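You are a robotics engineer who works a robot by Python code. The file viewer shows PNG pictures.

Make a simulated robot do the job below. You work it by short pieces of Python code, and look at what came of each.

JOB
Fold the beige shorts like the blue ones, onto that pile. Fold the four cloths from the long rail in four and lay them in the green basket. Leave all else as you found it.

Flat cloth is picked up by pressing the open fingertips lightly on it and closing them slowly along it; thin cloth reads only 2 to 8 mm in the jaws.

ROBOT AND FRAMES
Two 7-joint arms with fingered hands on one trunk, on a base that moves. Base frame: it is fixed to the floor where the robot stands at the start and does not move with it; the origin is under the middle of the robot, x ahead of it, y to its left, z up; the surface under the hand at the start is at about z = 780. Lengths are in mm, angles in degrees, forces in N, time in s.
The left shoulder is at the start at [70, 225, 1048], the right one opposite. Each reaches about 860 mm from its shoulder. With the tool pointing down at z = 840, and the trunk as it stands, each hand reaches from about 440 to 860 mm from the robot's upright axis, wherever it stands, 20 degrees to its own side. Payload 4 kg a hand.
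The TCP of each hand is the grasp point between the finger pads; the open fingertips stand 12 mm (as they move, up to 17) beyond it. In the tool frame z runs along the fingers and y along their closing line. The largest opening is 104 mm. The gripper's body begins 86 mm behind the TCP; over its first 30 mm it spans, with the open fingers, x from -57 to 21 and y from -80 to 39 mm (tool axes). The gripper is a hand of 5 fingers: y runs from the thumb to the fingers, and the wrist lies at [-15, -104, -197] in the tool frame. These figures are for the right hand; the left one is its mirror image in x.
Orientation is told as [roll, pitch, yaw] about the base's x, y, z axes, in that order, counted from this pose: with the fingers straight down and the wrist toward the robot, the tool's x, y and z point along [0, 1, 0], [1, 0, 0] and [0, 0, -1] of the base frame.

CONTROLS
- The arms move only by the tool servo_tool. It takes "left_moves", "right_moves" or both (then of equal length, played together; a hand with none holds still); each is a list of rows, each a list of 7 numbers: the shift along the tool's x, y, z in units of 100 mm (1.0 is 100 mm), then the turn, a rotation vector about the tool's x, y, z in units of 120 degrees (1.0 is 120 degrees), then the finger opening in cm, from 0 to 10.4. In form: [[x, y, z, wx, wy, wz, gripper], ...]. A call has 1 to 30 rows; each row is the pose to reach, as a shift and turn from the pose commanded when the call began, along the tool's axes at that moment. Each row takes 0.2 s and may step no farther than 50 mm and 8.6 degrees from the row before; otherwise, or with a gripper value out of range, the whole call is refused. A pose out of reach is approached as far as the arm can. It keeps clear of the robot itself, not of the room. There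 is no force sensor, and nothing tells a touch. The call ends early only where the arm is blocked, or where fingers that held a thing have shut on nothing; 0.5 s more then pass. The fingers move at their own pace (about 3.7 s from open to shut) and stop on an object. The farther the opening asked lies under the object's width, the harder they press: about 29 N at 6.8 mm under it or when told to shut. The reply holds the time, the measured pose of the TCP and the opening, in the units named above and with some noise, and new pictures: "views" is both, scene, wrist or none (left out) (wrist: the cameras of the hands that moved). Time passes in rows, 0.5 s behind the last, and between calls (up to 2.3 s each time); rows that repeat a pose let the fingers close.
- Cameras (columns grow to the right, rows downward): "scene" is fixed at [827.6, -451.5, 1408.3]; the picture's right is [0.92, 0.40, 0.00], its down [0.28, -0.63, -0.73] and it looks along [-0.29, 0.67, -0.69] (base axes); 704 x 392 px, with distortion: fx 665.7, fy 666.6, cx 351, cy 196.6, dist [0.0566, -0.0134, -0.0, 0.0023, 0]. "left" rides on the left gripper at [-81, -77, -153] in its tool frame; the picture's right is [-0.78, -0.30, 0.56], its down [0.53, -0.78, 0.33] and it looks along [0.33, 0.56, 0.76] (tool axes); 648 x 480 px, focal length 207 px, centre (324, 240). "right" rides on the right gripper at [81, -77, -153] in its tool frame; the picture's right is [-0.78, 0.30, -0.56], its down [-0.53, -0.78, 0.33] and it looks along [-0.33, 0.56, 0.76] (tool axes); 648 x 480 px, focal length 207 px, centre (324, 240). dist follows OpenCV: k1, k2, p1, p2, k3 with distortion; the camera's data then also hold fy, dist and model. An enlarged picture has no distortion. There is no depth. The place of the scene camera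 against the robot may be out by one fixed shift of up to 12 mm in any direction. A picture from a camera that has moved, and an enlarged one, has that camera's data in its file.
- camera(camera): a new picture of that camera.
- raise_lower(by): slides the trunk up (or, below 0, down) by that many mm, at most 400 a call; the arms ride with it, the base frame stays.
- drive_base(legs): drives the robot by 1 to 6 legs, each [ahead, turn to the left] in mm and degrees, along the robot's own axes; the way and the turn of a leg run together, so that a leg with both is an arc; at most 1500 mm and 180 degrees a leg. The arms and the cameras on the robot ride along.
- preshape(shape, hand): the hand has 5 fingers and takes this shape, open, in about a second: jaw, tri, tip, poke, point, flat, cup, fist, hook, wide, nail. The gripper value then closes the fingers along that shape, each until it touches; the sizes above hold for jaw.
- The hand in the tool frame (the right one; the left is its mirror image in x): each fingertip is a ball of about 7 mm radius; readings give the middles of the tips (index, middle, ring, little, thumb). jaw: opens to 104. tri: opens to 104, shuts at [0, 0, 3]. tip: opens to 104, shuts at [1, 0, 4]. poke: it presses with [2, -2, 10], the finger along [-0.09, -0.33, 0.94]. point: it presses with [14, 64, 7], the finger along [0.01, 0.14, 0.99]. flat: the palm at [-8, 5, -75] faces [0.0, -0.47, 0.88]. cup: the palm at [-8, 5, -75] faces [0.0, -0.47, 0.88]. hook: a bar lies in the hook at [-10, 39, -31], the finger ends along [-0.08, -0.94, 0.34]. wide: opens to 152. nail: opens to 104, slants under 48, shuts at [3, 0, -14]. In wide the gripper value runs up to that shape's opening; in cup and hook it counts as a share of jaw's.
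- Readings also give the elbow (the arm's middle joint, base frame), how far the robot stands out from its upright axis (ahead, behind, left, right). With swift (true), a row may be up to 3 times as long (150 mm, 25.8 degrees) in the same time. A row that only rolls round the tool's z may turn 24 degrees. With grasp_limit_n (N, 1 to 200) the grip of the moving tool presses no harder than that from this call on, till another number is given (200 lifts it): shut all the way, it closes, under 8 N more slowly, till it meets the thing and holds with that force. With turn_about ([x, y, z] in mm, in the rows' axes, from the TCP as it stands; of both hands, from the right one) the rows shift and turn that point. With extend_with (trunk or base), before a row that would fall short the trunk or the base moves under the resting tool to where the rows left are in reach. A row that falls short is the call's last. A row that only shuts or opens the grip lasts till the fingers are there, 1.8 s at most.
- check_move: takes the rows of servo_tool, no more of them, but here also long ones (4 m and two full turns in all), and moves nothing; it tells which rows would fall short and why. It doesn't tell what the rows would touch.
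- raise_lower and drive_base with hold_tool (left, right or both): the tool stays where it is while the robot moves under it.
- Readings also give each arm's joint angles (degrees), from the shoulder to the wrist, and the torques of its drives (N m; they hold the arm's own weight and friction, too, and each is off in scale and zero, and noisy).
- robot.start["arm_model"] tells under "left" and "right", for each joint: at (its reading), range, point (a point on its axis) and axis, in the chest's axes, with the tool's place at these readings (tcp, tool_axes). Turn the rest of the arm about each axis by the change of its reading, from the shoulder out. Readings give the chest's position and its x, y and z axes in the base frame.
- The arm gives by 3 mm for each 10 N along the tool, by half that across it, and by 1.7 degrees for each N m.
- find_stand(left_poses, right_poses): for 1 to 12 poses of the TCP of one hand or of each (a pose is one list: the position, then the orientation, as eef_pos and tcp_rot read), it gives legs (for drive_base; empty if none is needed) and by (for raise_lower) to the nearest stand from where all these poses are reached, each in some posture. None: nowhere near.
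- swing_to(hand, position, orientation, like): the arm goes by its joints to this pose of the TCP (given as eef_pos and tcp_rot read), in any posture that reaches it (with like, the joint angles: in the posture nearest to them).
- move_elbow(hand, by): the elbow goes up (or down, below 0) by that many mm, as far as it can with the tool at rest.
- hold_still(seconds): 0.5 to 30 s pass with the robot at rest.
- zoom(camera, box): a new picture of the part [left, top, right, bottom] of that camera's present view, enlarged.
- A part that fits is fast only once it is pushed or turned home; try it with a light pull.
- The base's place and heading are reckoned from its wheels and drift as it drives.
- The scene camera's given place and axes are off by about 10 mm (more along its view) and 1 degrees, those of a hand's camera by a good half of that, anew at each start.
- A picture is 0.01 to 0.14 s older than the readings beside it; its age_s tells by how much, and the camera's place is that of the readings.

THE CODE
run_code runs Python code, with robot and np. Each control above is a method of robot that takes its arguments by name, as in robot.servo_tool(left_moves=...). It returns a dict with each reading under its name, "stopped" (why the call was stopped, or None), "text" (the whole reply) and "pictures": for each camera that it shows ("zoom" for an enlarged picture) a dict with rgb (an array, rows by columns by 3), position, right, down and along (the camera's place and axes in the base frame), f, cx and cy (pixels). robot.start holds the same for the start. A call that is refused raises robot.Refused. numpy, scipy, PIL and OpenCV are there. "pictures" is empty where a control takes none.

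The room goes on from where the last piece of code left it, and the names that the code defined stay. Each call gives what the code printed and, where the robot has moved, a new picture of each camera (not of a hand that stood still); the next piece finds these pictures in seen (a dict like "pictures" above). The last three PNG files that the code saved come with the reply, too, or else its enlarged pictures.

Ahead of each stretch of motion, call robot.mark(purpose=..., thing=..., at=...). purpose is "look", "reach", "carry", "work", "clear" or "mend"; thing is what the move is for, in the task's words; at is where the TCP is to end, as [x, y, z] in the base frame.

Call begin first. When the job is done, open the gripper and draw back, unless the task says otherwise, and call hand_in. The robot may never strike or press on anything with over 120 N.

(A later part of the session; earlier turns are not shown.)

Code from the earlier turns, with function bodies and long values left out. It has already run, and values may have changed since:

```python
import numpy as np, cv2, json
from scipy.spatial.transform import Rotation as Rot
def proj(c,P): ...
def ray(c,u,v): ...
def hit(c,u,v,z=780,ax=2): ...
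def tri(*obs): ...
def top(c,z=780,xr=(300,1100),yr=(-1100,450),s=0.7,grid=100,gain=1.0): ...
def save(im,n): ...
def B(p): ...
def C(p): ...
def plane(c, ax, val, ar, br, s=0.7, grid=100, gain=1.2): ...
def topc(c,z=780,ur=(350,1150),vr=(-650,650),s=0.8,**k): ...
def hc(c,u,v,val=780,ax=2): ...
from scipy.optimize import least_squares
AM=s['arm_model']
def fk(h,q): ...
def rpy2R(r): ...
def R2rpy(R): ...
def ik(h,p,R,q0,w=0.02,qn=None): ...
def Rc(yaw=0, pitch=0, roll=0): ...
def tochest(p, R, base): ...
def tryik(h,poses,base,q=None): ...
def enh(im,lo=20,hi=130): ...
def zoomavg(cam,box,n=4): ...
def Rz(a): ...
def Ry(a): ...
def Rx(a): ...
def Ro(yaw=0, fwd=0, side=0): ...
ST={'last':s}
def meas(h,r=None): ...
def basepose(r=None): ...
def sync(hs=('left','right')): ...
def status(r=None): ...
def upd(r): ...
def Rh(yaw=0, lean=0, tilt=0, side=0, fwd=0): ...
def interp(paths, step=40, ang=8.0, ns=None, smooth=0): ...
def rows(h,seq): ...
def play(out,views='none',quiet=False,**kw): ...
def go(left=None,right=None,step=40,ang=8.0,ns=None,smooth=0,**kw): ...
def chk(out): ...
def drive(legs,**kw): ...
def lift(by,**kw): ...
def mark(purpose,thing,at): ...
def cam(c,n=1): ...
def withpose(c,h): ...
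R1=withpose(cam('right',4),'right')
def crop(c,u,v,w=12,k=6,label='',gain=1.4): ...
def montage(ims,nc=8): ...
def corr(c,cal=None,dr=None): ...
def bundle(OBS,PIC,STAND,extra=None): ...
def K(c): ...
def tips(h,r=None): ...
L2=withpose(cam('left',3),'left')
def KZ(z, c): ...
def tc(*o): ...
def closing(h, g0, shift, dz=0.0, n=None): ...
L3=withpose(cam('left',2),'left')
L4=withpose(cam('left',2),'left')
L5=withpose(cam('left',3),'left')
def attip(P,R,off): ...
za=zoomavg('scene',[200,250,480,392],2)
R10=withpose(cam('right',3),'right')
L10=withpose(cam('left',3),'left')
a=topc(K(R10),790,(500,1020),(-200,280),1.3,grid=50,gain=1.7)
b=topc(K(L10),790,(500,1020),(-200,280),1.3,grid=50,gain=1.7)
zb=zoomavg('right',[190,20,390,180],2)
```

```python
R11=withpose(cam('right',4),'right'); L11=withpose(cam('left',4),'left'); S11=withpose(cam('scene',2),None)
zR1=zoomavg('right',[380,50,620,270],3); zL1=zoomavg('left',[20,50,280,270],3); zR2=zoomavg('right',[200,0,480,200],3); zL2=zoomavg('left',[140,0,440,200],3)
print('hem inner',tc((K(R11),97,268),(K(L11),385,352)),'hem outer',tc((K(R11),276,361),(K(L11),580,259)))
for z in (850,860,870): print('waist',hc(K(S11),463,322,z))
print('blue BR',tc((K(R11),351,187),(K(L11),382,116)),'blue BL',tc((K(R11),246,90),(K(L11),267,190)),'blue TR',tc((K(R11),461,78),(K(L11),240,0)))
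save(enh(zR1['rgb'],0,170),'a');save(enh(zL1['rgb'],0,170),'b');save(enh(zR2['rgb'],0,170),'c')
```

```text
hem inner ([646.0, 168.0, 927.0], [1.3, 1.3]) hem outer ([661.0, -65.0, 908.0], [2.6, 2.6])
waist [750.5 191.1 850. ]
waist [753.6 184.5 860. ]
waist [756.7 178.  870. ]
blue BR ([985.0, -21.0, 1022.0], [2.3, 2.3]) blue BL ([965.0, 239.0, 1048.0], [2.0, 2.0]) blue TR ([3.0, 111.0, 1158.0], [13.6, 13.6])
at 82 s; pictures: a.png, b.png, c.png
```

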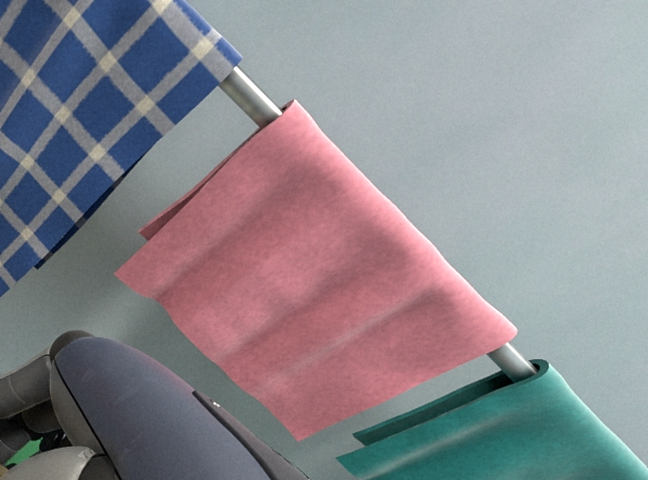

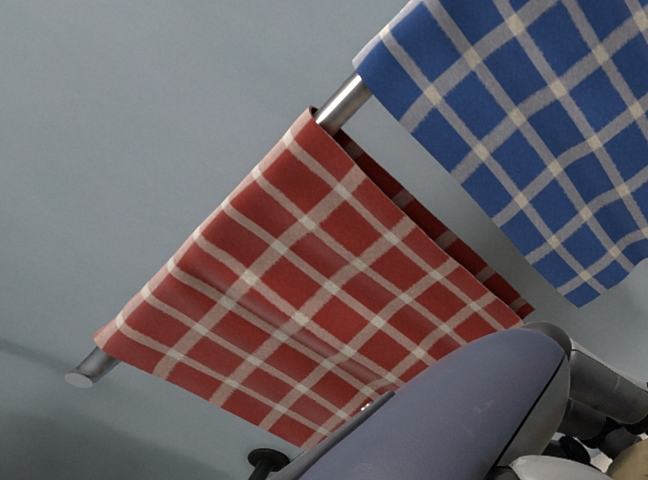

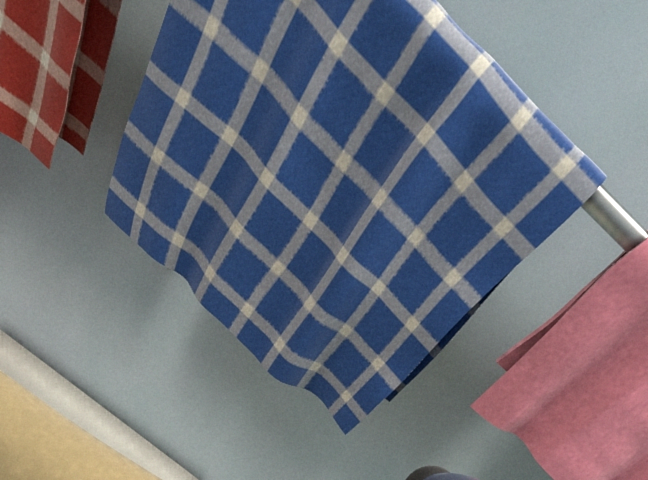

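```python
def pilepose(s_,z,tilt):
    e=np.array([0.992,-0.122,0]); L=np.array([512,-238,z])+e*s_; R=np.array([489,-426,z])+e*s_
    return (L,Rz(-7)@Ry(-tilt)@Rh(-5,-6)),(R,Rz(-7)@Ry(-tilt)@Rh(4,6))
for base in [(-60,-280,-7,1050),(-100,-260,-7,1050),(-60,-200,-15,1050)]:
    print(base)
    pp=[pilepose(*a) for a in [(150,1060,30),(140,1000,60),(60,890,60),(0,826,45)]]
    tryik('left',[p[0] for p in pp],base,np.array(ST['last']['left_joint angles']))
    tryik('right',[p[1] for p in pp],base,np.array(ST['last']['right_joint angles']))
```

```text
(-60, -280, -7, 1050)
left [ 661. -256. 1060.] err 0 0 q [101.  35. -84.  90.  46. -59.  61.] elb [ 332.   72. 1107.] wr [ 483. -190. 1178.]
left [ 651. -255. 1000.] err 0 0 q [ 78.  41. -82. 105. -15. -56.  90.] elb [318. 101. 999.] wr [ 439. -184. 1010.]
left [ 572. -245.  890.] err 0 0 q [ 64.  45. -88. 116. -34. -66.  99.] elb [285. 124. 941.] wr [ 360. -174.  900.]
left [ 512. -238.  826.] err 0 0 q [ 61.  47. -90. 125. -22. -71.  94.] elb [272. 137. 935.] wr [ 310. -168.  892.]
right [ 638. -444. 1060.] err 0 0 q [ 86.  26. -61.  89.  34. -72.  52.] elb [ 269. -675. 1038.] wr [ 449. -464. 1178.]
right [ 628. -443. 1000.] err 0 0 q [ 64.  31. -63. 103. -17. -56.  74.] elb [ 226. -699.  929.] wr [ 405. -459. 1009.]
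right [ 549. -433.  890.] err 0 0 q [ 47.  36. -68. 114. -36. -62.  84.] elb [ 168. -715.  867.] wr [ 326. -449.  899.]
right [ 489. -426.  826.] err 0 0 q [ 43.  38. -71. 123. -24. -70.  79.] elb [ 148. -724.  859.] wr [ 276. -443.  892.]
(-100, -260, -7, 1050)
left [ 661. -256. 1060.] err 0 0 q [101.  28. -85.  78.  48. -55.  57.] elb [ 306.   56. 1110.] wr [ 483. -190. 1178.]
left [ 651. -255. 1000.] err 0 0 q [ 77.  34. -80.  94. -15. -51.  89.] elb [293.  89. 992.] wr [ 439. -184. 1010.]
left [ 572. -245.  890.] err 0 0 q [ 63.  39. -84. 107. -33. -60.  98.] elb [259. 118. 932.] wr [ 360. -174.  900.]
left [ 512. -238.  826.] err 0 0 q [ 61.  42. -87. 116. -19. -66.  92.] elb [246. 134. 927.] wr [ 310. -168.  892.]
right [ 638. -444. 1060.] err 0 0 q [ 87.  24. -61.  78.  36. -65.  46.] elb [ 235. -645. 1043.] wr [ 449. -464. 1178.]
right [ 628. -443. 1000.] err 0 0 q [ 61.  28. -56.  94. -17. -47.  70.] elb [ 191. -664.  916.] wr [ 405. -459. 1009.]
right [ 549. -433.  890.] err 0 0 q [ 43.  33. -58. 107. -36. -51.  80.] elb [ 124. -680.  849.] wr [ 326. -449.  899.]
right [ 489. -426.  826.] err 0 0 q [ 40.  37. -61. 116. -21. -61.  74.] elb [ 102. -696.  846.] wr [ 276. -443.  892.]
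(-60, -200, -15, 1050)
left [ 661. -256. 1060.] err 0 0 q [102.  35. -85.  91.  43. -66.  68.] elb [ 376.   95. 1112.] wr [ 483. -190. 1178.]
left [ 651. -255. 1000.] err 0 0 q [ 85.  40. -91. 106. -13. -67.  95.] elb [ 373.  119. 1027.] wr [ 439. -184. 1010.]
left [ 572. -245.  890.] err 0 0 q [ 72.  41. -98. 116. -30. -80. 101.] elb [358. 129. 967.] wr [ 360. -174.  900.]
left [ 512. -238.  826.] err 0 0 q [ 68.  42. -99. 124. -19. -85.  99.] elb [351. 134. 951.] wr [ 310. -168.  892.]
right [ 638. -444. 1060.] err 0 0 q [ 86.  23. -60.  80.  40. -63.  42.] elb [ 221. -623. 1037.] wr [ 449. -464. 1178.]
right [ 628. -443. 1000.] err 0 0 q [ 55.  24. -48.  96. -11. -40.  58.] elb [ 169. -620.  886.] wr [ 405. -459. 1009.]
right [ 549. -433.  890.] err 0 0 q [ 33.  28. -45. 109. -30. -38.  65.] elb [  81. -616.  807.] wr [ 326. -449.  899.]
right [ 489. -426.  826.] err 0 0 q [ 30.  34. -49. 118. -16. -50.  61.] elb [  50. -641.  812.] wr [ 276. -443.  892.]
at 82 s; pictures: none, as the robot has not moved
```

```python
print('rack foot',hc(K(L3),418,143,0),hc(K(L3),590,35,0),hc(K(L5),625,17,0))
a=plane(K(L3),2,0,(-1000,1200),(-1800,600),0.25,grid=200,gain=1.8); b=plane(K(L2),2,0,(-1000,1200),(-1200,1200),0.25,grid=200,gain=1.8)
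save(np.hstack([b,a]),'a')
def simdrive(legs,b=None):
    u,v,h,_=b or basepose()
    for d,t in legs:
        ch=d*(np.sinc(t/360)); u+=ch*np.cos(np.radians(h+t/2)); v+=ch*np.sin(np.radians(h+t/2)); h+=t; print(round(u),round(v),round(h,1))
legs=[[-30,46],[-270,0],[-45,-73]]; simdrive(legs)
```

```text
rack foot [ 310.1 -907.9    0. ] [-470.5 -908.1    0. ] [-480.1 -884.6   -0. ]
98 47 64.7
-17 -197 64.7
-54 -217 -8.3
at 82 s; pictures: a.png
```

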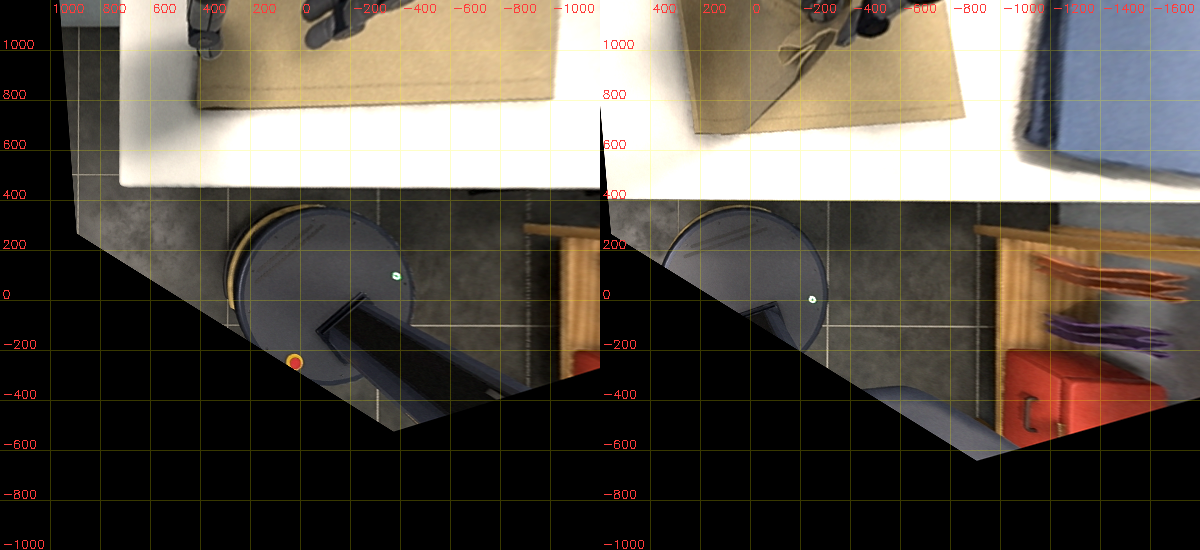

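```python
print('shelf post',hc(K(L3),368,0,-908,1),hc(K(L4),335,0,-908,1))
mark('carry','beige shorts',[638,-444,1060])
r=drive(legs)
R12=withpose(cam('right',3),'right'); L12=withpose(cam('left',3),'left')
a=topc(K(R12),803,(380,900),(-650,-100),1.2,grid=50,gain=1.7); b=topc(K(L12),803,(380,900),(-650,-100),1.2,grid=50,gain=1.7)
save(np.hstack([a,b]),'b')
```

```text
shelf post [ 290.2 -908.   745.7] [ 325.2 -908.   422.9]
left [ 483.4 -393.8 1075.8] dev [0. 0. 0.] ang 0.0 grip 2.8 q [108, 15, -78, 92, 69, -76, 63] elb [ 365.    8. 1158.]
right [ 407.8 -566.2 1077.2] dev [0. 0. 0.] ang 0.0 grip 2.9 q [86, 58, -44, 120, 64, -102, 59] elb [ 120. -748. 1053.]
base [ -53.1 -217.9   -9.5 1052.4] t 89.7 stopped None
at 90 s; pictures: scene, right, left, b.png
```

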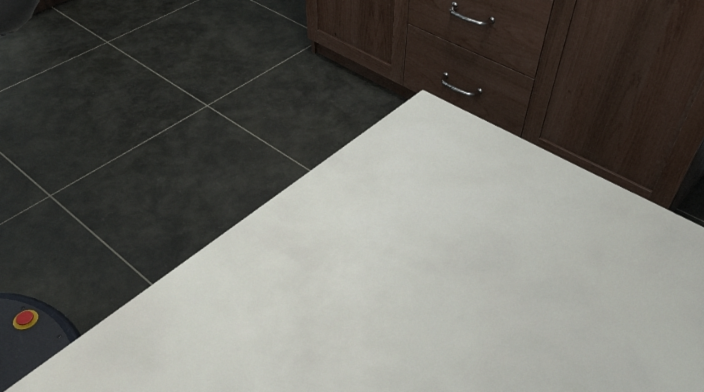

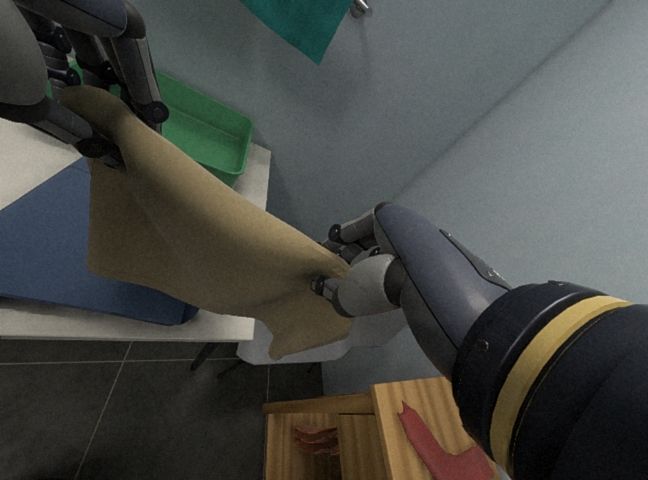

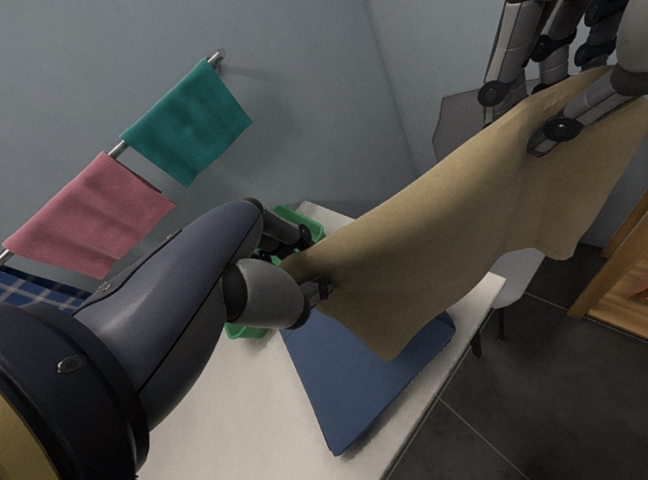

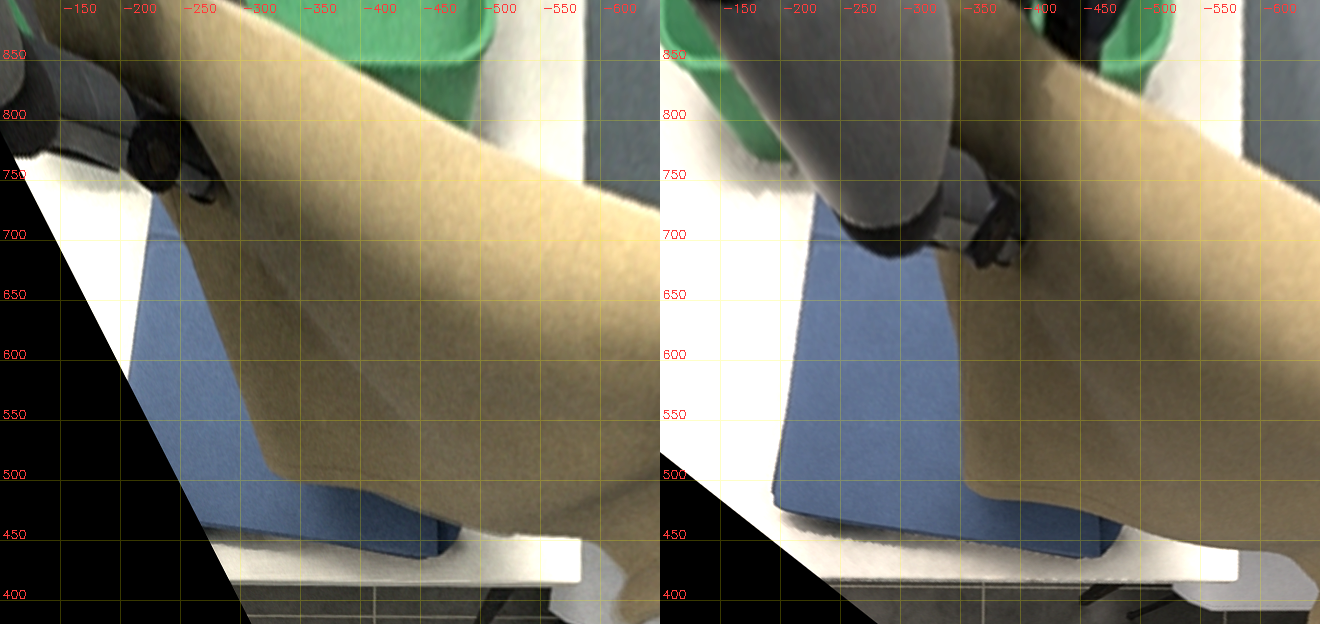

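```python
def pilepose(s_,z,tilt,g=0):
    e=np.array([0.992,-0.122,0]); L=np.array([514,-233,z])+e*s_; R=np.array([491,-421,z])+e*s_
    return (L,Rz(-7)@Ry(-tilt)@Rh(-5,-6),g),(R,Rz(-7)@Ry(-tilt)@Rh(4,6),g)
def two(seq): return {'left':[a for a,b in seq],'right':[b for a,b in seq]}
out=interp(two([pilepose(125,1045,55)]),step=25,ang=5,smooth=2); chk(out)
r=play(out)
R13=withpose(cam('right',2),'right'); L13=withpose(cam('left',2),'left')
```

```text
10 rows; every row is in reach
left fingertips at the last pose, as now bent (base frame): [[539.0, -441.0, 1052.0], [549.0, -421.0, 1052.0], [552.0, -405.0, 1049.0], [552.0, -387.0, 1058.0], [533.0, -427.0, 1043.0]]
right fingertips at the last pose, as now bent (base frame): [[469.0, -590.0, 1051.0], [463.0, -612.0, 1053.0], [452.0, -628.0, 1050.0], [437.0, -639.0, 1057.0], [455.0, -597.0, 1040.0]]
left [ 636.8 -247.7 1045.4] dev [-1.2  0.5  0.4] ang 0.1 grip 2.0 q [94, 36, -90, 107, 2, -66, 89] elb [ 356.  125. 1069.]
right [ 614.5 -435.7 1044.7] dev [-0.5  0.6 -0.3] ang 0.2 grip 2.4 q [69, 37, -59, 106, 2, -55, 65] elb [ 205. -674.  964.]
base [ -53.1 -217.9   -9.5 1052. ] t 92.9 stopped None
at 93 s; pictures: scene, right, left
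```

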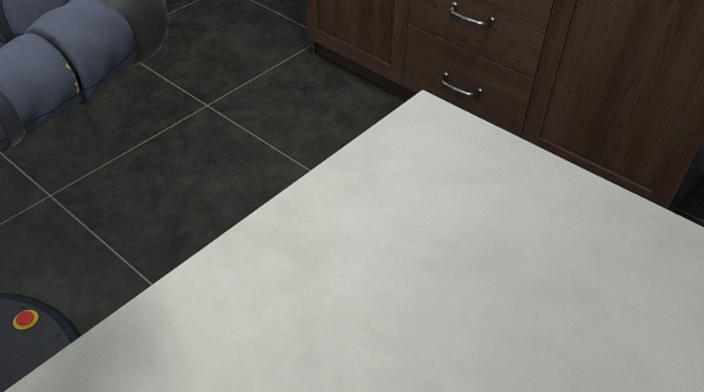

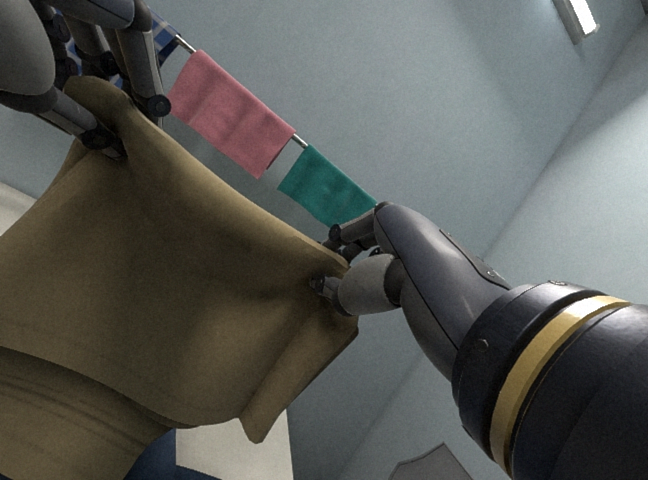

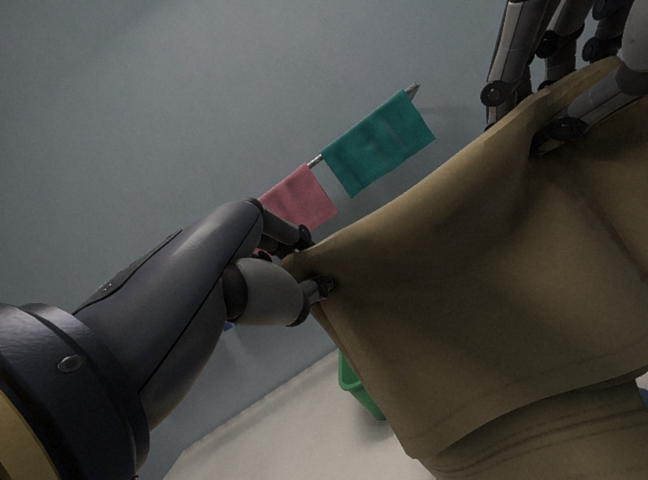

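```python
def curve3d(c1,pts1,c2,pts2):
    pts2=np.array(pts2,float); dense=np.vstack([np.linspace(a,b,40) for a,b in zip(pts2[:-1],pts2[1:])]); res=[]
    for p in pts1:
        best=min((tri((c1,*p),(c2,*q)) for q in dense),key=lambda t:t[1][0]); res.append((C(best[0]).round(0).tolist(),best[1][0]))
    return res
print('hem',curve3d(K(L13),[(440,452),(480,428),(540,400),(600,383),(640,371)],K(R13),[(0,346),(50,360),(100,383),(150,412),(178,428),(238,418)]))
print('band',curve3d(K(L13),[(480,458),(540,428),(600,412),(640,408)],K(R13),[(0,383),(50,395),(100,418),(138,450)]))
for u in (660,680,700): print(u,hc(K(R13),257,442,u,0))
```

```text
hem [([672.0, -243.0, 835.0], 4.0), ([602.0, -287.0, 910.0], 0.0), ([603.0, -329.0, 905.0], 0.0), ([591.0, -358.0, 910.0], 0.0), ([616.0, -398.0, 872.0], 0.0)]
band [([644.0, -272.0, 840.0], 0.0), ([682.0, -337.0, 787.0], 0.0), ([588.0, -347.0, 899.0], 0.8), ([562.0, -349.0, 928.0], 0.1)]
660 [ 660.  -506.   828.3]
680 [ 680.  -519.7  806.3]
700 [ 700.  -533.5  784.2]
at 93 s; pictures: none, as the robot has not moved
```

```python
def ondist(c,u,v,P,L):
    o,d=ray(c,u,v); o=C(o); d=C(d); w=o-np.array(P); b=w@d; disc=b*b-(w@w-L*L)
    return [(o+d*(-b+sg*np.sqrt(max(disc,0)))).round(0).tolist() for sg in (-1,1)],disc>0
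print(np.linalg.norm(np.array([646,168,927])-[675,163,1077]),np.linalg.norm(np.array([661,-65,908])-[690,-25,1078]))
print(ondist(K(L13),412,458,meas('left')[0],150),ondist(K(R13),257,442,meas('right')[0],176))
print(ondist(K(R13),178,428,meas('right')[0],165),ondist(K(L13),645,370,meas('right')[0],168))
```

```text
152.85941253321627 177.03389505967493
([[490.0, -276.0, 1040.0], [619.0, -232.0, 897.0]], np.True_) ([[454.0, -364.0, 1056.0], [619.0, -478.0, 874.0]], np.True_)
([[467.0, -362.0, 1041.0], [605.0, -400.0, 884.0]], np.True_) ([[502.0, -314.0, 1020.0], [608.0, -395.0, 882.0]], np.True_)
at 93 s; pictures: none, as the robot has not moved
```

```python
seq=[pilepose(222,1045,55),pilepose(226,1026,55),pilepose(205,1010,55),pilepose(160,975,55),pilepose(90,925,55)]
out=interp(two(seq),step=[20,8,10,14,16],ang=5,smooth=1); chk(out)
mark('carry','beige shorts',pilepose(0,826,45)[1][0])
r=play(out)
```

```text
22 rows; every row is in reach
left fingertips at the last pose, as now bent (base frame): [[507.0, -427.0, 933.0], [518.0, -407.0, 932.0], [520.0, -390.0, 928.0], [519.0, -373.0, 937.0], [502.0, -413.0, 923.0]]
right fingertips at the last pose, as now bent (base frame): [[438.0, -575.0, 932.0], [432.0, -598.0, 932.0], [420.0, -613.0, 930.0], [405.0, -625.0, 937.0], [424.0, -582.0, 921.0]]
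left [ 603.  -243.3  925.6] dev [-0.3  0.7  0.6] ang 0.1 grip 1.3 q [78, 37, -94, 112, -17, -71, 97] elb [347. 132. 995.]
right [ 579.8 -431.   925.2] dev [-0.5  0.9  0.2] ang 0.2 grip 2.4 q [50, 39, -59, 112, -18, -52, 74] elb [ 157. -675.  889.]
base [ -53.1 -217.9   -9.5 1052.1] t 100.7 stopped None
at 101 s; pictures: scene, right, left
```

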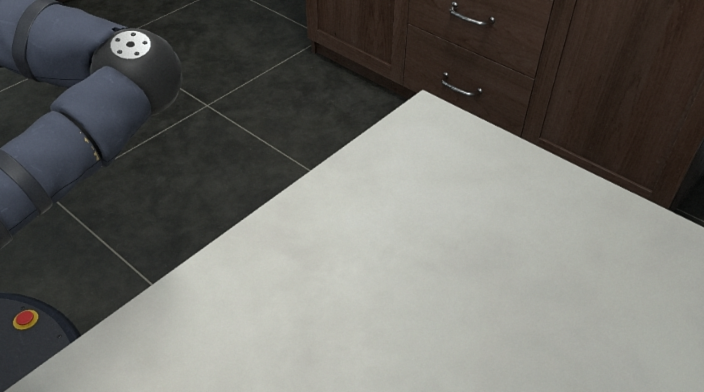

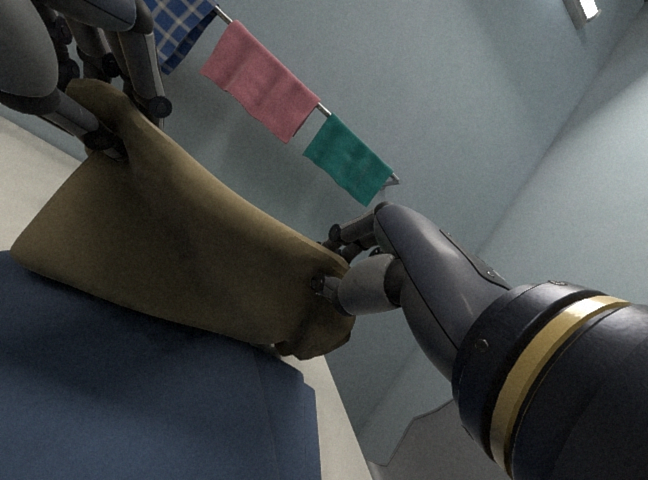

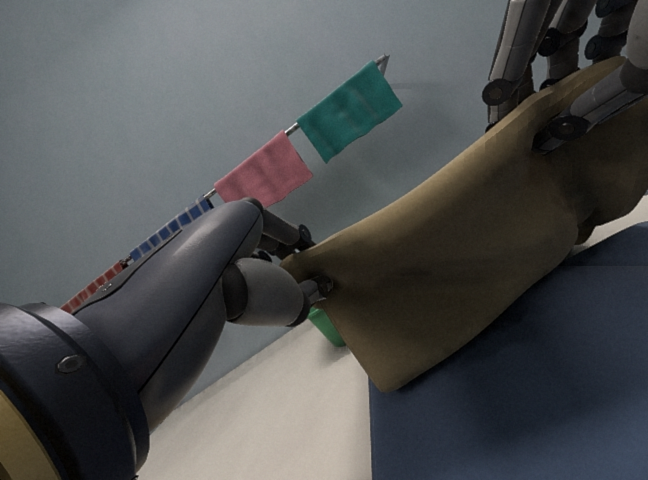

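```python
print(hc(K(withpose(cam('left'),'left')),385,391,809))
seq=[pilepose(35,875,53),pilepose(2,842,48),pilepose(-4,829,45)]
r=play(interp(two(seq),step=[16,12,7],ang=5,smooth=1))
for h in ('left','right'): print(h,tips(h).round(1).tolist())
```

```text
[ 614.5 -233.   809. ]
left [ 509.7 -232.   830.5] dev [-0.3  0.5  1.5] ang 0.2 grip 1.3 q [69, 39, -99, 124, -19, -82, 98] elb [331. 142. 952.]
right [ 486.9 -420.3  830.3] dev [-0.2  0.2  1.3] ang 0.1 grip 2.5 q [37, 44, -62, 124, -22, -60, 76] elb [  98. -690.  860.]
base [ -53.1 -217.9   -9.5 1052.4] t 104.0 stopped None
left [[518.9, -244.0, 836.1], [523.8, -222.2, 834.3], [519.4, -205.3, 832.1], [516.3, -188.7, 841.6], [508.8, -233.9, 828.6]]
right [[498.0, -406.3, 834.6], [499.1, -430.9, 835.3], [492.5, -448.3, 832.6], [482.9, -463.4, 841.8], [484.7, -417.6, 825.5]]
at 104 s; pictures: scene, right, left
```

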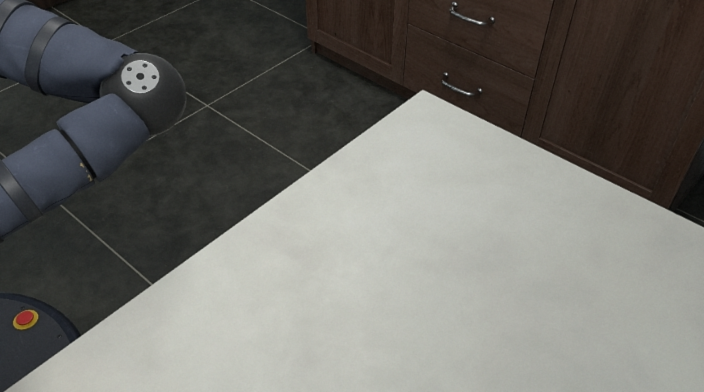

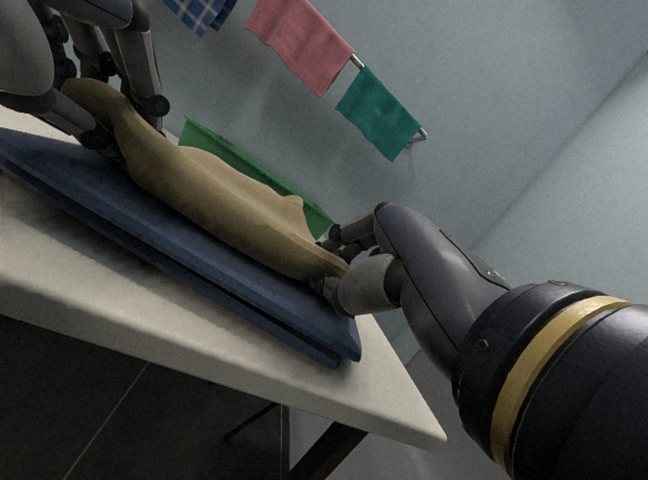

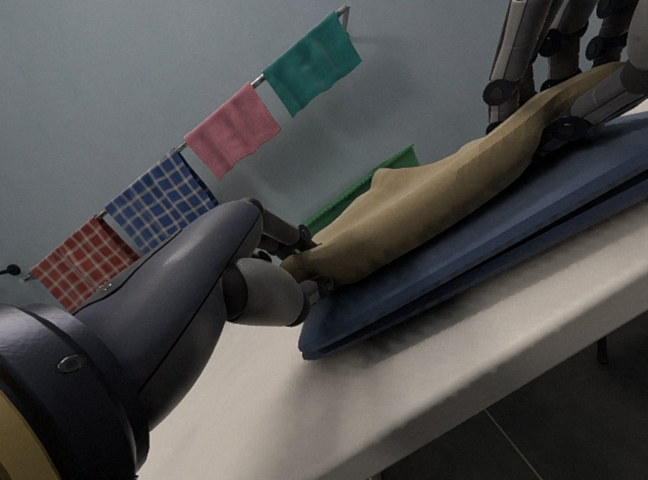

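```python
mark('clear','beige shorts',pilepose(-50,960,15)[1][0])
seq=[pilepose(14,850,45,60),pilepose(-55,852,45,62),pilepose(-75,900,35,62),pilepose(-40,970,12,62)]
out=interp(two(seq),step=[10,18,25,30],ang=6,ns=[11,1,1,1]); chk(out)
r=play(out)
R14=withpose(cam('right',3),'right'); L14=withpose(cam('left',3),'left')
a=topc(K(R14),820,(400,800),(-560,-150),1.5,grid=50,gain=1.7); b=topc(K(L14),820,(400,800),(-560,-150),1.5,grid=50,gain=1.7)
save(np.hstack([a,b]),'b')
```

```text
22 rows; every row is in reach
left fingertips at the last pose, as now bent (base frame): [[391.0, -374.0, 969.0], [401.0, -354.0, 967.0], [401.0, -337.0, 968.0], [409.0, -322.0, 980.0], [382.0, -359.0, 969.0]]
right fingertips at the last pose, as now bent (base frame): [[322.0, -522.0, 969.0], [315.0, -545.0, 967.0], [302.0, -560.0, 968.0], [295.0, -574.0, 980.0], [303.0, -527.0, 968.0]]
left [ 474.2 -227.5  970.8] dev [-0.1  0.6  0.8] ang 0.2 grip 61.0 q [88, 37, -70, 123, 51, -92, 77] elb [ 354.  131. 1051.]
right [ 450.6 -415.   970.5] dev [-0.7  1.1  0.5] ang 0.3 grip 61.5 q [68, 36, -46, 123, 46, -98, 57] elb [ 204. -674.  961.]
base [ -53.2 -218.    -9.5 1052. ] t 108.9 stopped None
at 109 s; pictures: scene, right, left, b.png
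```

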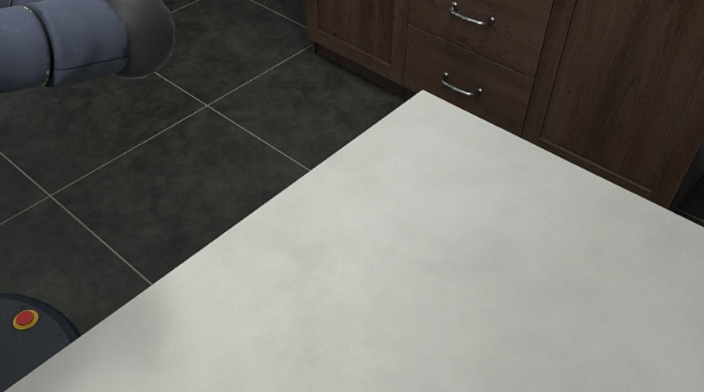

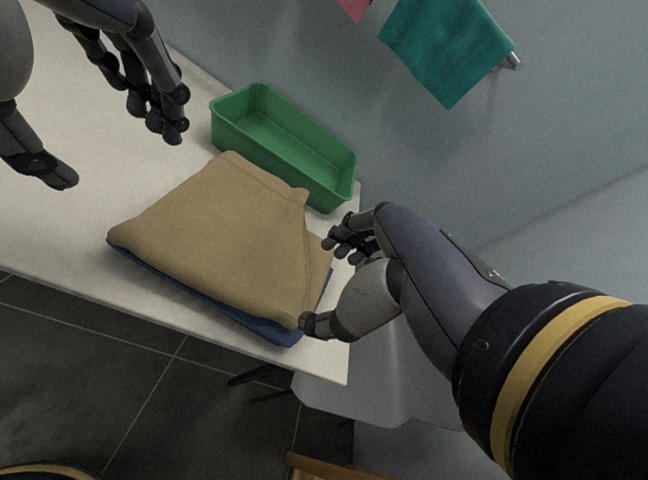

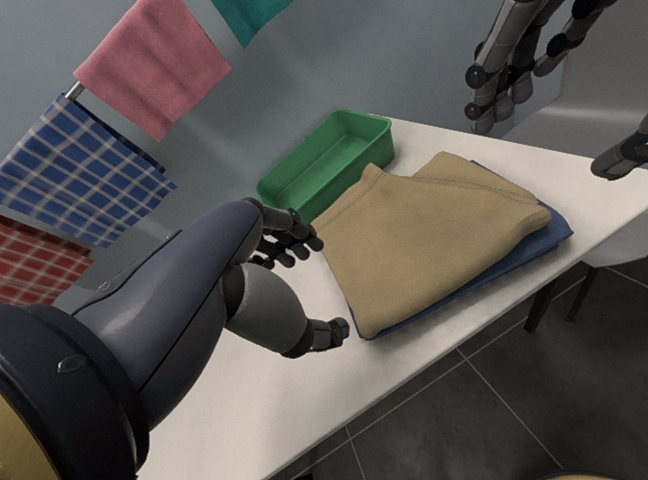

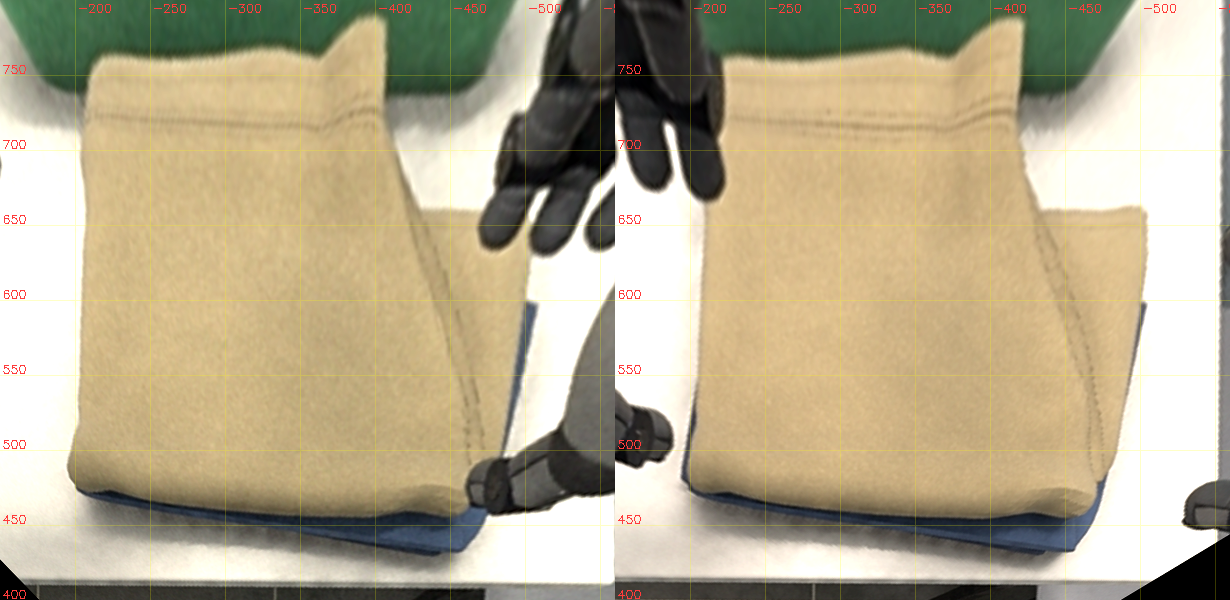

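```python
za=zoomavg('right',[95,130,355,360],3); zb=zoomavg('left',[300,130,590,350],3); save(enh(za['rgb'],0,170),'a'); save(enh(zb['rgb'],0,190),'b')
print('ear',tc((K(R14),307,190),(K(L14),382,168)),'waist-left',tc((K(R14),230,151),(K(L14),311,223)),'hem',tc((K(R14),330,243),(K(L14),443,151)),'near-left',tc((K(R14),108,236),(K(L14),366,336)))
print('basket rim corners',tc((K(R14),211,101),(K(L14),257,190)),tc((K(R14),258,83),(K(L14),255,178)),tc((K(R14),354,152),(K(L14),338,110)),tc((K(R14),349,197),(K(L14),391,120)))
```

```text
ear ([624.0, -377.0, 917.0], [9.4, 9.4]) waist-left ([706.0, -230.0, 856.0], [0.7, 0.7]) hem ([611.0, -468.0, 864.0], [0.6, 0.6]) near-left ([473.0, -206.0, 832.0], [0.3, 0.3])
basket rim corners ([538.0, -247.0, 1024.0], [17.5, 17.5]) ([863.0, -195.0, 939.0], [7.7, 7.7]) ([984.0, -476.0, 894.0], [2.8, 2.8]) ([748.0, -481.0, 889.0], [1.4, 1.4])
at 109 s; pictures: a.png, b.png
```

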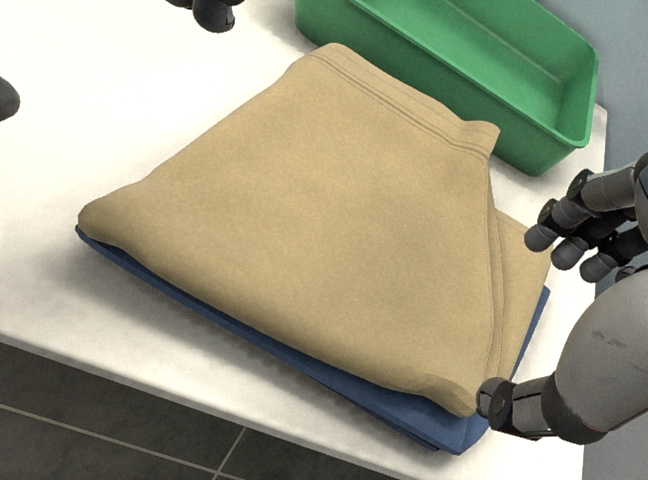

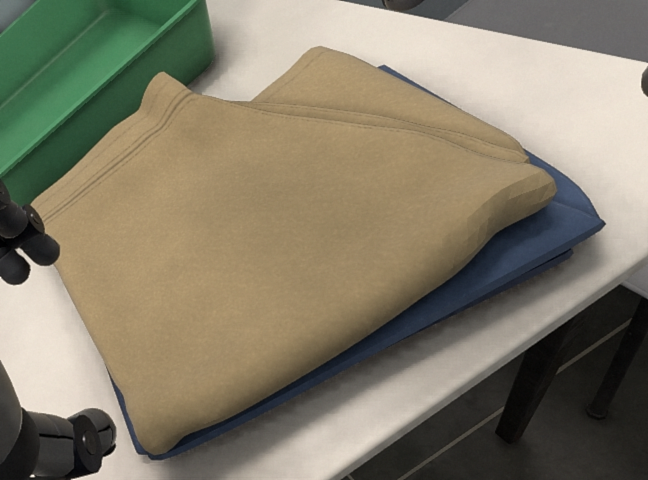

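```python
zR3=zoomavg('right',[330,0,540,130],3); zL3=zoomavg('left',[0,0,300,230],3)
save(enh(zR3['rgb'],0,190),'a'); save(enh(zL3['rgb'],0,190),'b'); save(enh(zL2['rgb'],0,190),'c')
ZR1=KZ(zR1,R11); ZR2=KZ(zR2,R11); ZL1=KZ(zL1,L11); ZL2=KZ(zL2,L11); ZR3=KZ(zR3,R14); ZL3=KZ(zL3,L14)
```

```text
at 109 s; pictures: a.png, b.png, c.png
```

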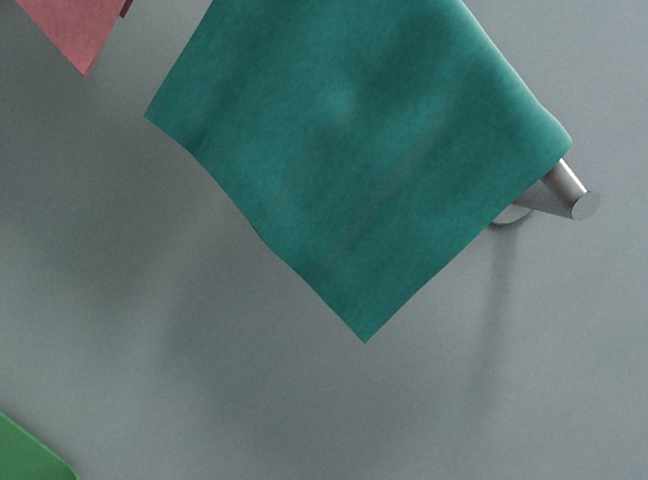

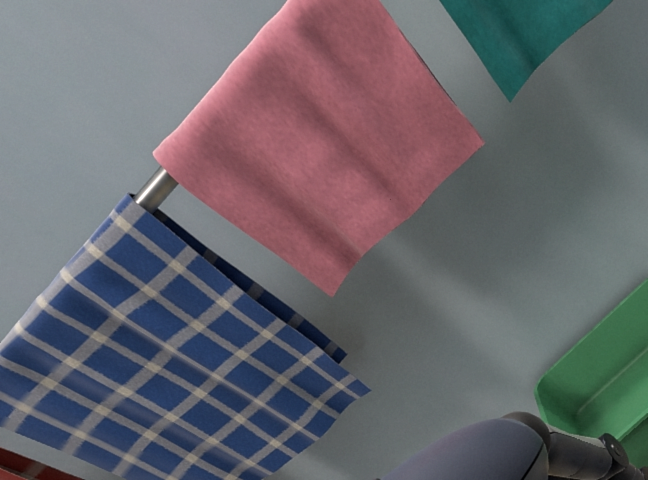

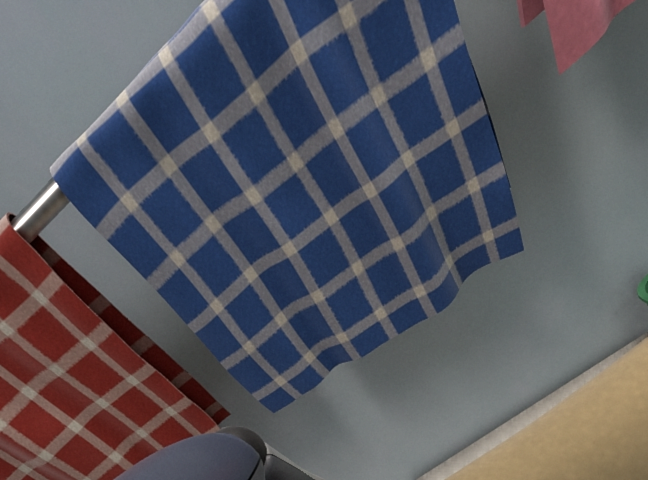

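```python
print('pink FL',tc((ZR1,114,274),(ZL3,334,297),(ZL2,561,74)),'pink BL',tc((ZR1,139,233),(ZL2,523,27)))
print('pink FR',tc((ZR1,299,441),(ZL3,485,144),(ZR3,85,77)))
print('teal FL',tc((ZR1,336,458),(ZL3,511,103),(ZR3,145,116)))
print('teal FR',tc((ZR3,365,343),(K(L12),253,122)))
print('blue FR',tc((ZR2,346,434),(ZL3,371,391),(ZL2,524,250)),'blue BR',tc((ZR2,389,403),(ZL3,347,355)))
print('blue FL',tc((ZR2,106,213),(ZL2,274,413),(K(R1),470,193)))
print('red FR',tc((ZR2,50,168),(K(R1),454,166)),'red BR',tc((ZR2,83,155),(ZL2,231,414),(K(R1),472,165)))
print('rail at blue R',tc((ZR1,229,76),(ZL3,143,205)),'rail at pink L',tc((ZR1,273,118),(ZL3,168,175)))
print('rail right end',tc((ZR3,586,206),(K(L12),221,53)))
for u in (970,980,990):
    print(u,[hc(c,*p,u,0)[1:].tolist() for c,p in [(ZL1,(80,380)),(ZL1,(108,352)),(ZL1,(326,124)),(ZL1,(364,84)),(ZR1,(229,76)),(ZR1,(273,118)),(ZR1,(500,347)),(ZR1,(526,372)),(ZR3,(553,168)),(ZR3,(586,206))]])
a=plane(K(R11),0,980,(980,1330),(-700,400),1.0,grid=50,gain=1.5); b=plane(K(L11),0,980,(980,1330),(-400,700),1.0,grid=50,gain=1.5)
save(np.vstack([a,b]),'a')
```

```text
pink FL ([979.0, -81.0, 1111.0], [1.3, 0.6, 1.1]) pink BL ([1001.0, -75.0, 1143.0], [0.3, 0.3])
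pink FR ([967.0, -314.0, 1110.0], [0.6, 1.8, 1.2])
teal FL ([979.0, -360.0, 1118.0], [0.2, 1.4, 1.4])
teal FR ([959.0, -593.0, 1116.0], [0.6, 0.6])
blue FR ([973.0, -18.0, 1026.0], [1.4, 0.3, 1.1]) blue BR ([993.0, -31.0, 1066.0], [0.2, 0.2])
blue FL ([987.0, 250.0, 1037.0], [0.5, 2.2, 1.7])
red FR ([992.0, 307.0, 1035.0], [0.6, 0.6]) red BR ([1011.0, 294.0, 1053.0], [0.7, 2.9, 2.6])
rail at blue R ([981.0, -37.0, 1247.0], [1.3, 1.3]) rail at pink L ([974.0, -77.0, 1247.0], [2.0, 2.0])
rail right end ([957.0, -635.0, 1246.0], [0.8, 0.8])
970 [[595.3, 1244.1], [552.7, 1243.7], [276.9, 1244.5], [238.2, 1244.7], [-36.2, 1247.7], [-76.2, 1248.5], [-318.7, 1249.1], [-349.3, 1249.6], [-604.7, 1247.3], [-642.1, 1248.5]]
980 [[607.7, 1245.0], [564.0, 1244.6], [281.3, 1245.4], [241.6, 1245.6], [-37.7, 1248.4], [-78.7, 1249.2], [-327.3, 1249.8], [-358.6, 1250.3], [-608.8, 1249.4], [-646.9, 1250.6]]
990 [[620.2, 1245.9], [575.4, 1245.5], [285.7, 1246.3], [245.1, 1246.5], [-39.2, 1249.0], [-81.2, 1249.9], [-335.9, 1250.5], [-368.0, 1251.0], [-613.0, 1251.5], [-651.6, 1252.8]]
at 109 s; pictures: a.png
```

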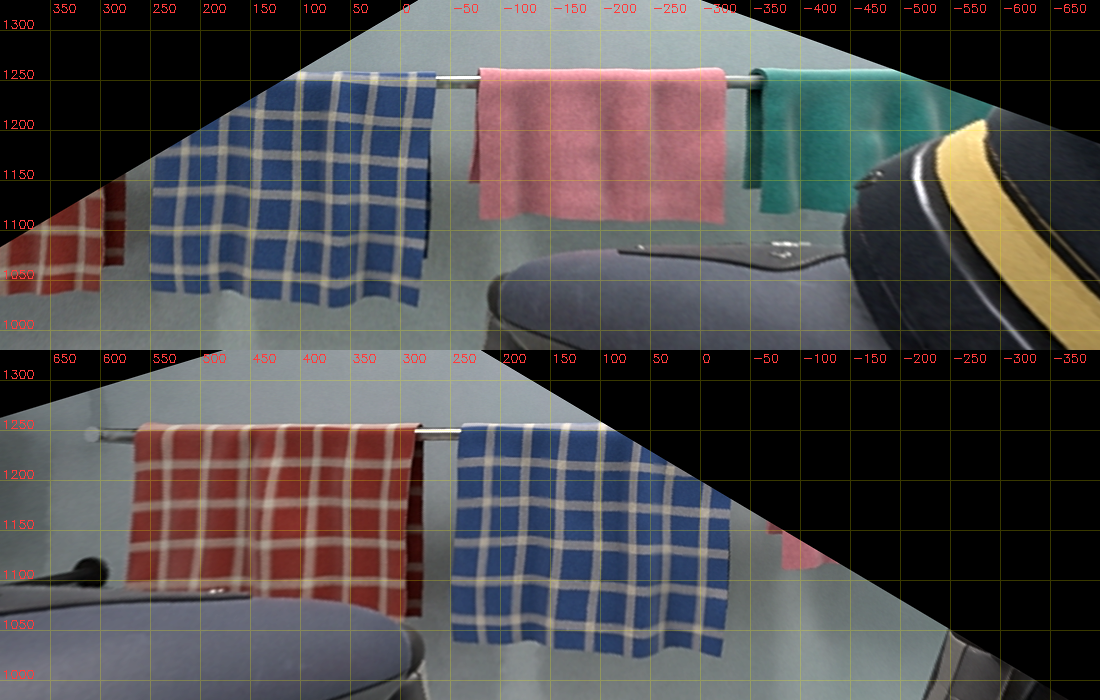

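```python
ZB=KZ(zb,L14); print('right front leg',hc(ZB,507,441,0),hc(ZB,497,436,0),hc(ZB,520,437,0),'other',hc(ZB,596,415,0))
print('leg in L14',hc(K(L14),305,478,0))
def pair(c,psi,tilt,sep,lean=6,toe=4.5,g=0):
    c=np.array(c,float); n=Rz(psi)@[0,1,0]
    return (c+n*sep/2,Rz(psi)@Ry(-tilt)@Rh(-toe,-lean),g),(c-n*sep/2,Rz(psi)@Ry(-tilt)@Rh(toe,lean),g)
QN={'left':np.array([88.6,38.2,-60.2,100.8,61.6,-98.5,52.8]),'right':np.array([85.2,53.8,-58,116.3,67.5,-96.8,54.4])}
def feas(base,seq,verbose=False):
    worst=0;marg=999
    for i,h in enumerate(('left','right')):
        q=QN[h].copy(); rg=np.array(AM[h]['range'])
        for w in seq:
            if w[i] is None: continue
            pc,Rr,Rb=tochest(w[i][0],w[i][1],base); q,e,a=ik(h,pc,Rr,q); worst=max(worst,e+3*a)
            m=np.minimum(q-rg[:,0],rg[:,1]-q); m[3]=min(q[3]-22,144-q[3]); marg=min(marg,m.min())
            if verbose: print(h,np.round(w[i][0]),'e %.0f'%(e+3*a),q.round(0),'elb',(Rb@fk(h,q)[2][3]+[base[0],base[1],base[3]]).round(0))
    return round(worst),round(marg)
def dirv(a): return np.array([np.cos(np.radians(a)),np.sin(np.radians(a)),0])
P=np.array([790,60,0.])
for psi in (-35,-25,-15,-5):
    seq=[pair(P+dirv(psi)*110+[0,0,1000],psi,50,225,0,0),pair(P-dirv(psi)*95+[0,0,800],psi,35,225,0,0)]
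    print('lay',psi,[(h,feas((210,-150,h,1030),seq)) for h in (0,10,20,30)])
for psi in (55,65,75,85):
    seq=[pair(P+[0,0,793],psi,0,185),pair(P+[0,0,950],psi,10,185)]
    print('pinch',psi,[(h,feas((210,-150,h,1030),seq)) for h in (0,10,20,30)])
```

```text
right front leg [ 466.2 -550.7    0. ] [ 478.7 -546.6    0. ] [ 461.1 -569.7    0. ] other [ 431.2 -673.7    0. ]
leg in L14 [490.4 556.2   0. ]
lay -35 [(0, (90, 3)), (10, (58, 3)), (20, (25, 3)), (30, (0, 3))]
lay -25 [(0, (50, 3)), (10, (6, 3)), (20, (0, 3)), (30, (0, 3))]
lay -15 [(0, (9, 3)), (10, (0, 3)), (20, (0, 3)), (30, (0, 3))]
lay -5 [(0, (0, 3)), (10, (0, 3)), (20, (0, 3)), (30, (0, 3))]
pinch 55 [(0, (0, 3)), (10, (0, 3)), (20, (0, 3)), (30, (0, 3))]
pinch 65 [(0, (15, -10)), (10, (0, 3)), (20, (0, 3)), (30, (0, 3))]
pinch 75 [(0, (41, -14)), (10, (4, -14)), (20, (0, 3)), (30, (0, 3))]
pinch 85 [(0, (67, -13)), (10, (29, -15)), (20, (0, 3)), (30, (0, 3))]
at 109 s; pictures: none, as the robot has not moved
```

```python
def ik(h,p,R,q0,w=0.01,qn=None):
    rg=np.array(AM[h]['range']); q0=np.clip(q0,rg[:,0]+1.01,rg[:,1]-1.01); qn=q0
    def f(q):
        pp,RR,_=fk(h,q); m=np.minimum(q-rg[:,0],rg[:,1]-q); m[3]=40
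        return np.r_[pp-p,Rot.from_matrix(RR@R.T).as_rotvec()*200,w*(q-qn),0.03*np.maximum(0,30-m)**1.3]
    r=least_squares(f,q0,bounds=(rg[:,0]+1,rg[:,1]-1),max_nfev=80)
    e=f(r.x); return r.x,np.linalg.norm(e[:3]),np.degrees(np.linalg.norm(e[3:6])/200)
for psi in (-35,-25,-15):
    seq=[pair(P+dirv(psi)*110+[0,0,1000],psi,45,225,0,0),pair(P-dirv(psi)*95+[0,0,800],psi,30,225,0,0)]
    print('lay',psi,[(h,feas((210,-150,h,1030),seq)) for h in (10,20,30,40)])
for psi in (55,65,75):
    seq=[pair(P+[0,0,793],psi,0,185),pair(P+[0,0,950],psi,10,185)]
    print('pinch',psi,[(h,feas((210,-150,h,1030),seq)) for h in (0,10,20,30)])
psi=-25; feas((210,-150,25,1030),[pair(P+dirv(psi)*110+[0,0,1000],psi,45,225,0,0),pair(P-dirv(psi)*95+[0,0,800],psi,30,225,0,0)],True)
psi=65; feas((210,-150,18,1030),[pair(P+[0,0,793],psi,0,185),pair(P+[0,0,950],psi,10,185)],True)
```

```text
lay -35 [(10, (31, 1)), (20, (0, 1)), (30, (0, -3)), (40, (38, -10))]
lay -25 [(10, (0, 1)), (20, (0, 6)), (30, (0, 6)), (40, (10, -12))]
lay -15 [(10, (0, 6)), (20, (0, 10)), (30, (0, 7)), (40, (0, 1))]
pinch 55 [(0, (0, 9)), (10, (0, 25)), (20, (0, 26)), (30, (0, 26))]
pinch 65 [(0, (15, -14)), (10, (0, 17)), (20, (0, 25)), (30, (0, 25))]
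pinch 75 [(0, (41, -15)), (10, (4, -14)), (20, (0, 24)), (30, (0, 18))]
left [ 937.  115. 1000.] e 0 [ 75.   6. -44.  54.  80. -36. -29.] elb [460. 240. 957.]
left [751. 202. 800.] e 0 [ 48.  38. -46.  92.  76. -38. -20.] elb [286. 345. 859.]
right [ 842.  -88. 1000.] e 0 [ 131.   13. -134.  106.   59. -105.  130.] elb [ 623. -272. 1234.]
right [656.  -2. 800.] e 0 [ 113.  -14. -129.  106.   81. -106.  162.] elb [ 599. -115. 1142.]
left [706.  99. 793.] e 0 [ 101.   21. -111.  105.   63.  -90.  131.] elb [ 470.  278. 1084.]
left [706.  99. 950.] e 0 [ 130.   14. -119.  105.   82.  -88.  126.] elb [ 429.  225. 1231.]
right [874.  21. 793.] e 0 [ 72.  16. -58.  56.  78. -67. -19.] elb [ 663. -315.  940.]
right [874.  21. 950.] e 0 [ 81.  19. -52.  63.  81. -72. -14.] elb [ 674. -334.  994.]
at 109 s; pictures: none, as the robot has not moved
```

```python
legs=[[60,76],[440,0],[75,-57]]; simdrive(legs)
def rail(vl,vr,du=0,dz=0,g=44,tilt=85,U=(980,980),Z=(1247,1247),yaw=(0,0)):
    return ([U[0]+du,vl,Z[0]+dz],Rz(yaw[0])@Ry(-tilt)@Rh(0,0),g),([U[1]+du,vr,Z[1]+dz],Rz(yaw[1])@Ry(-tilt)@Rh(0,0),g)
print(feas((160,300,10,1052),[rail(540,306,-150,-60,44,60),rail(540,306),rail(540,306,-200,30)],True))
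```

```text
-4 -191 66.5
171 212 66.5
228 256 9.5
left [ 830  540 1187] e 0 [ 84.  35. -56. 100.  15. -55.  57.] elb [ 433.  757. 1036.]
left [ 980  540 1247] e 0 [ 85.  12. -52.  51. -55. -20. 106.] elb [ 502.  641. 1038.]
left [ 780  540 1277] e 0 [ 87.  41. -61. 108. -14. -50.  81.] elb [ 411.  779. 1050.]
right [ 830  306 1187] e 0 [ 97.  29. -73. 106.   6. -87.  72.] elb [ 582.   -2. 1095.]
right [ 980  306 1247] e 0 [ 97.  21. -82.  67. -28. -56.  97.] elb [ 593.   48. 1095.]
right [ 780  306 1277] e 0 [101.  31. -77. 112. -16. -86.  76.] elb [ 577.  -10. 1113.]
(0, 28)
at 109 s; pictures: none, as the robot has not moved
```

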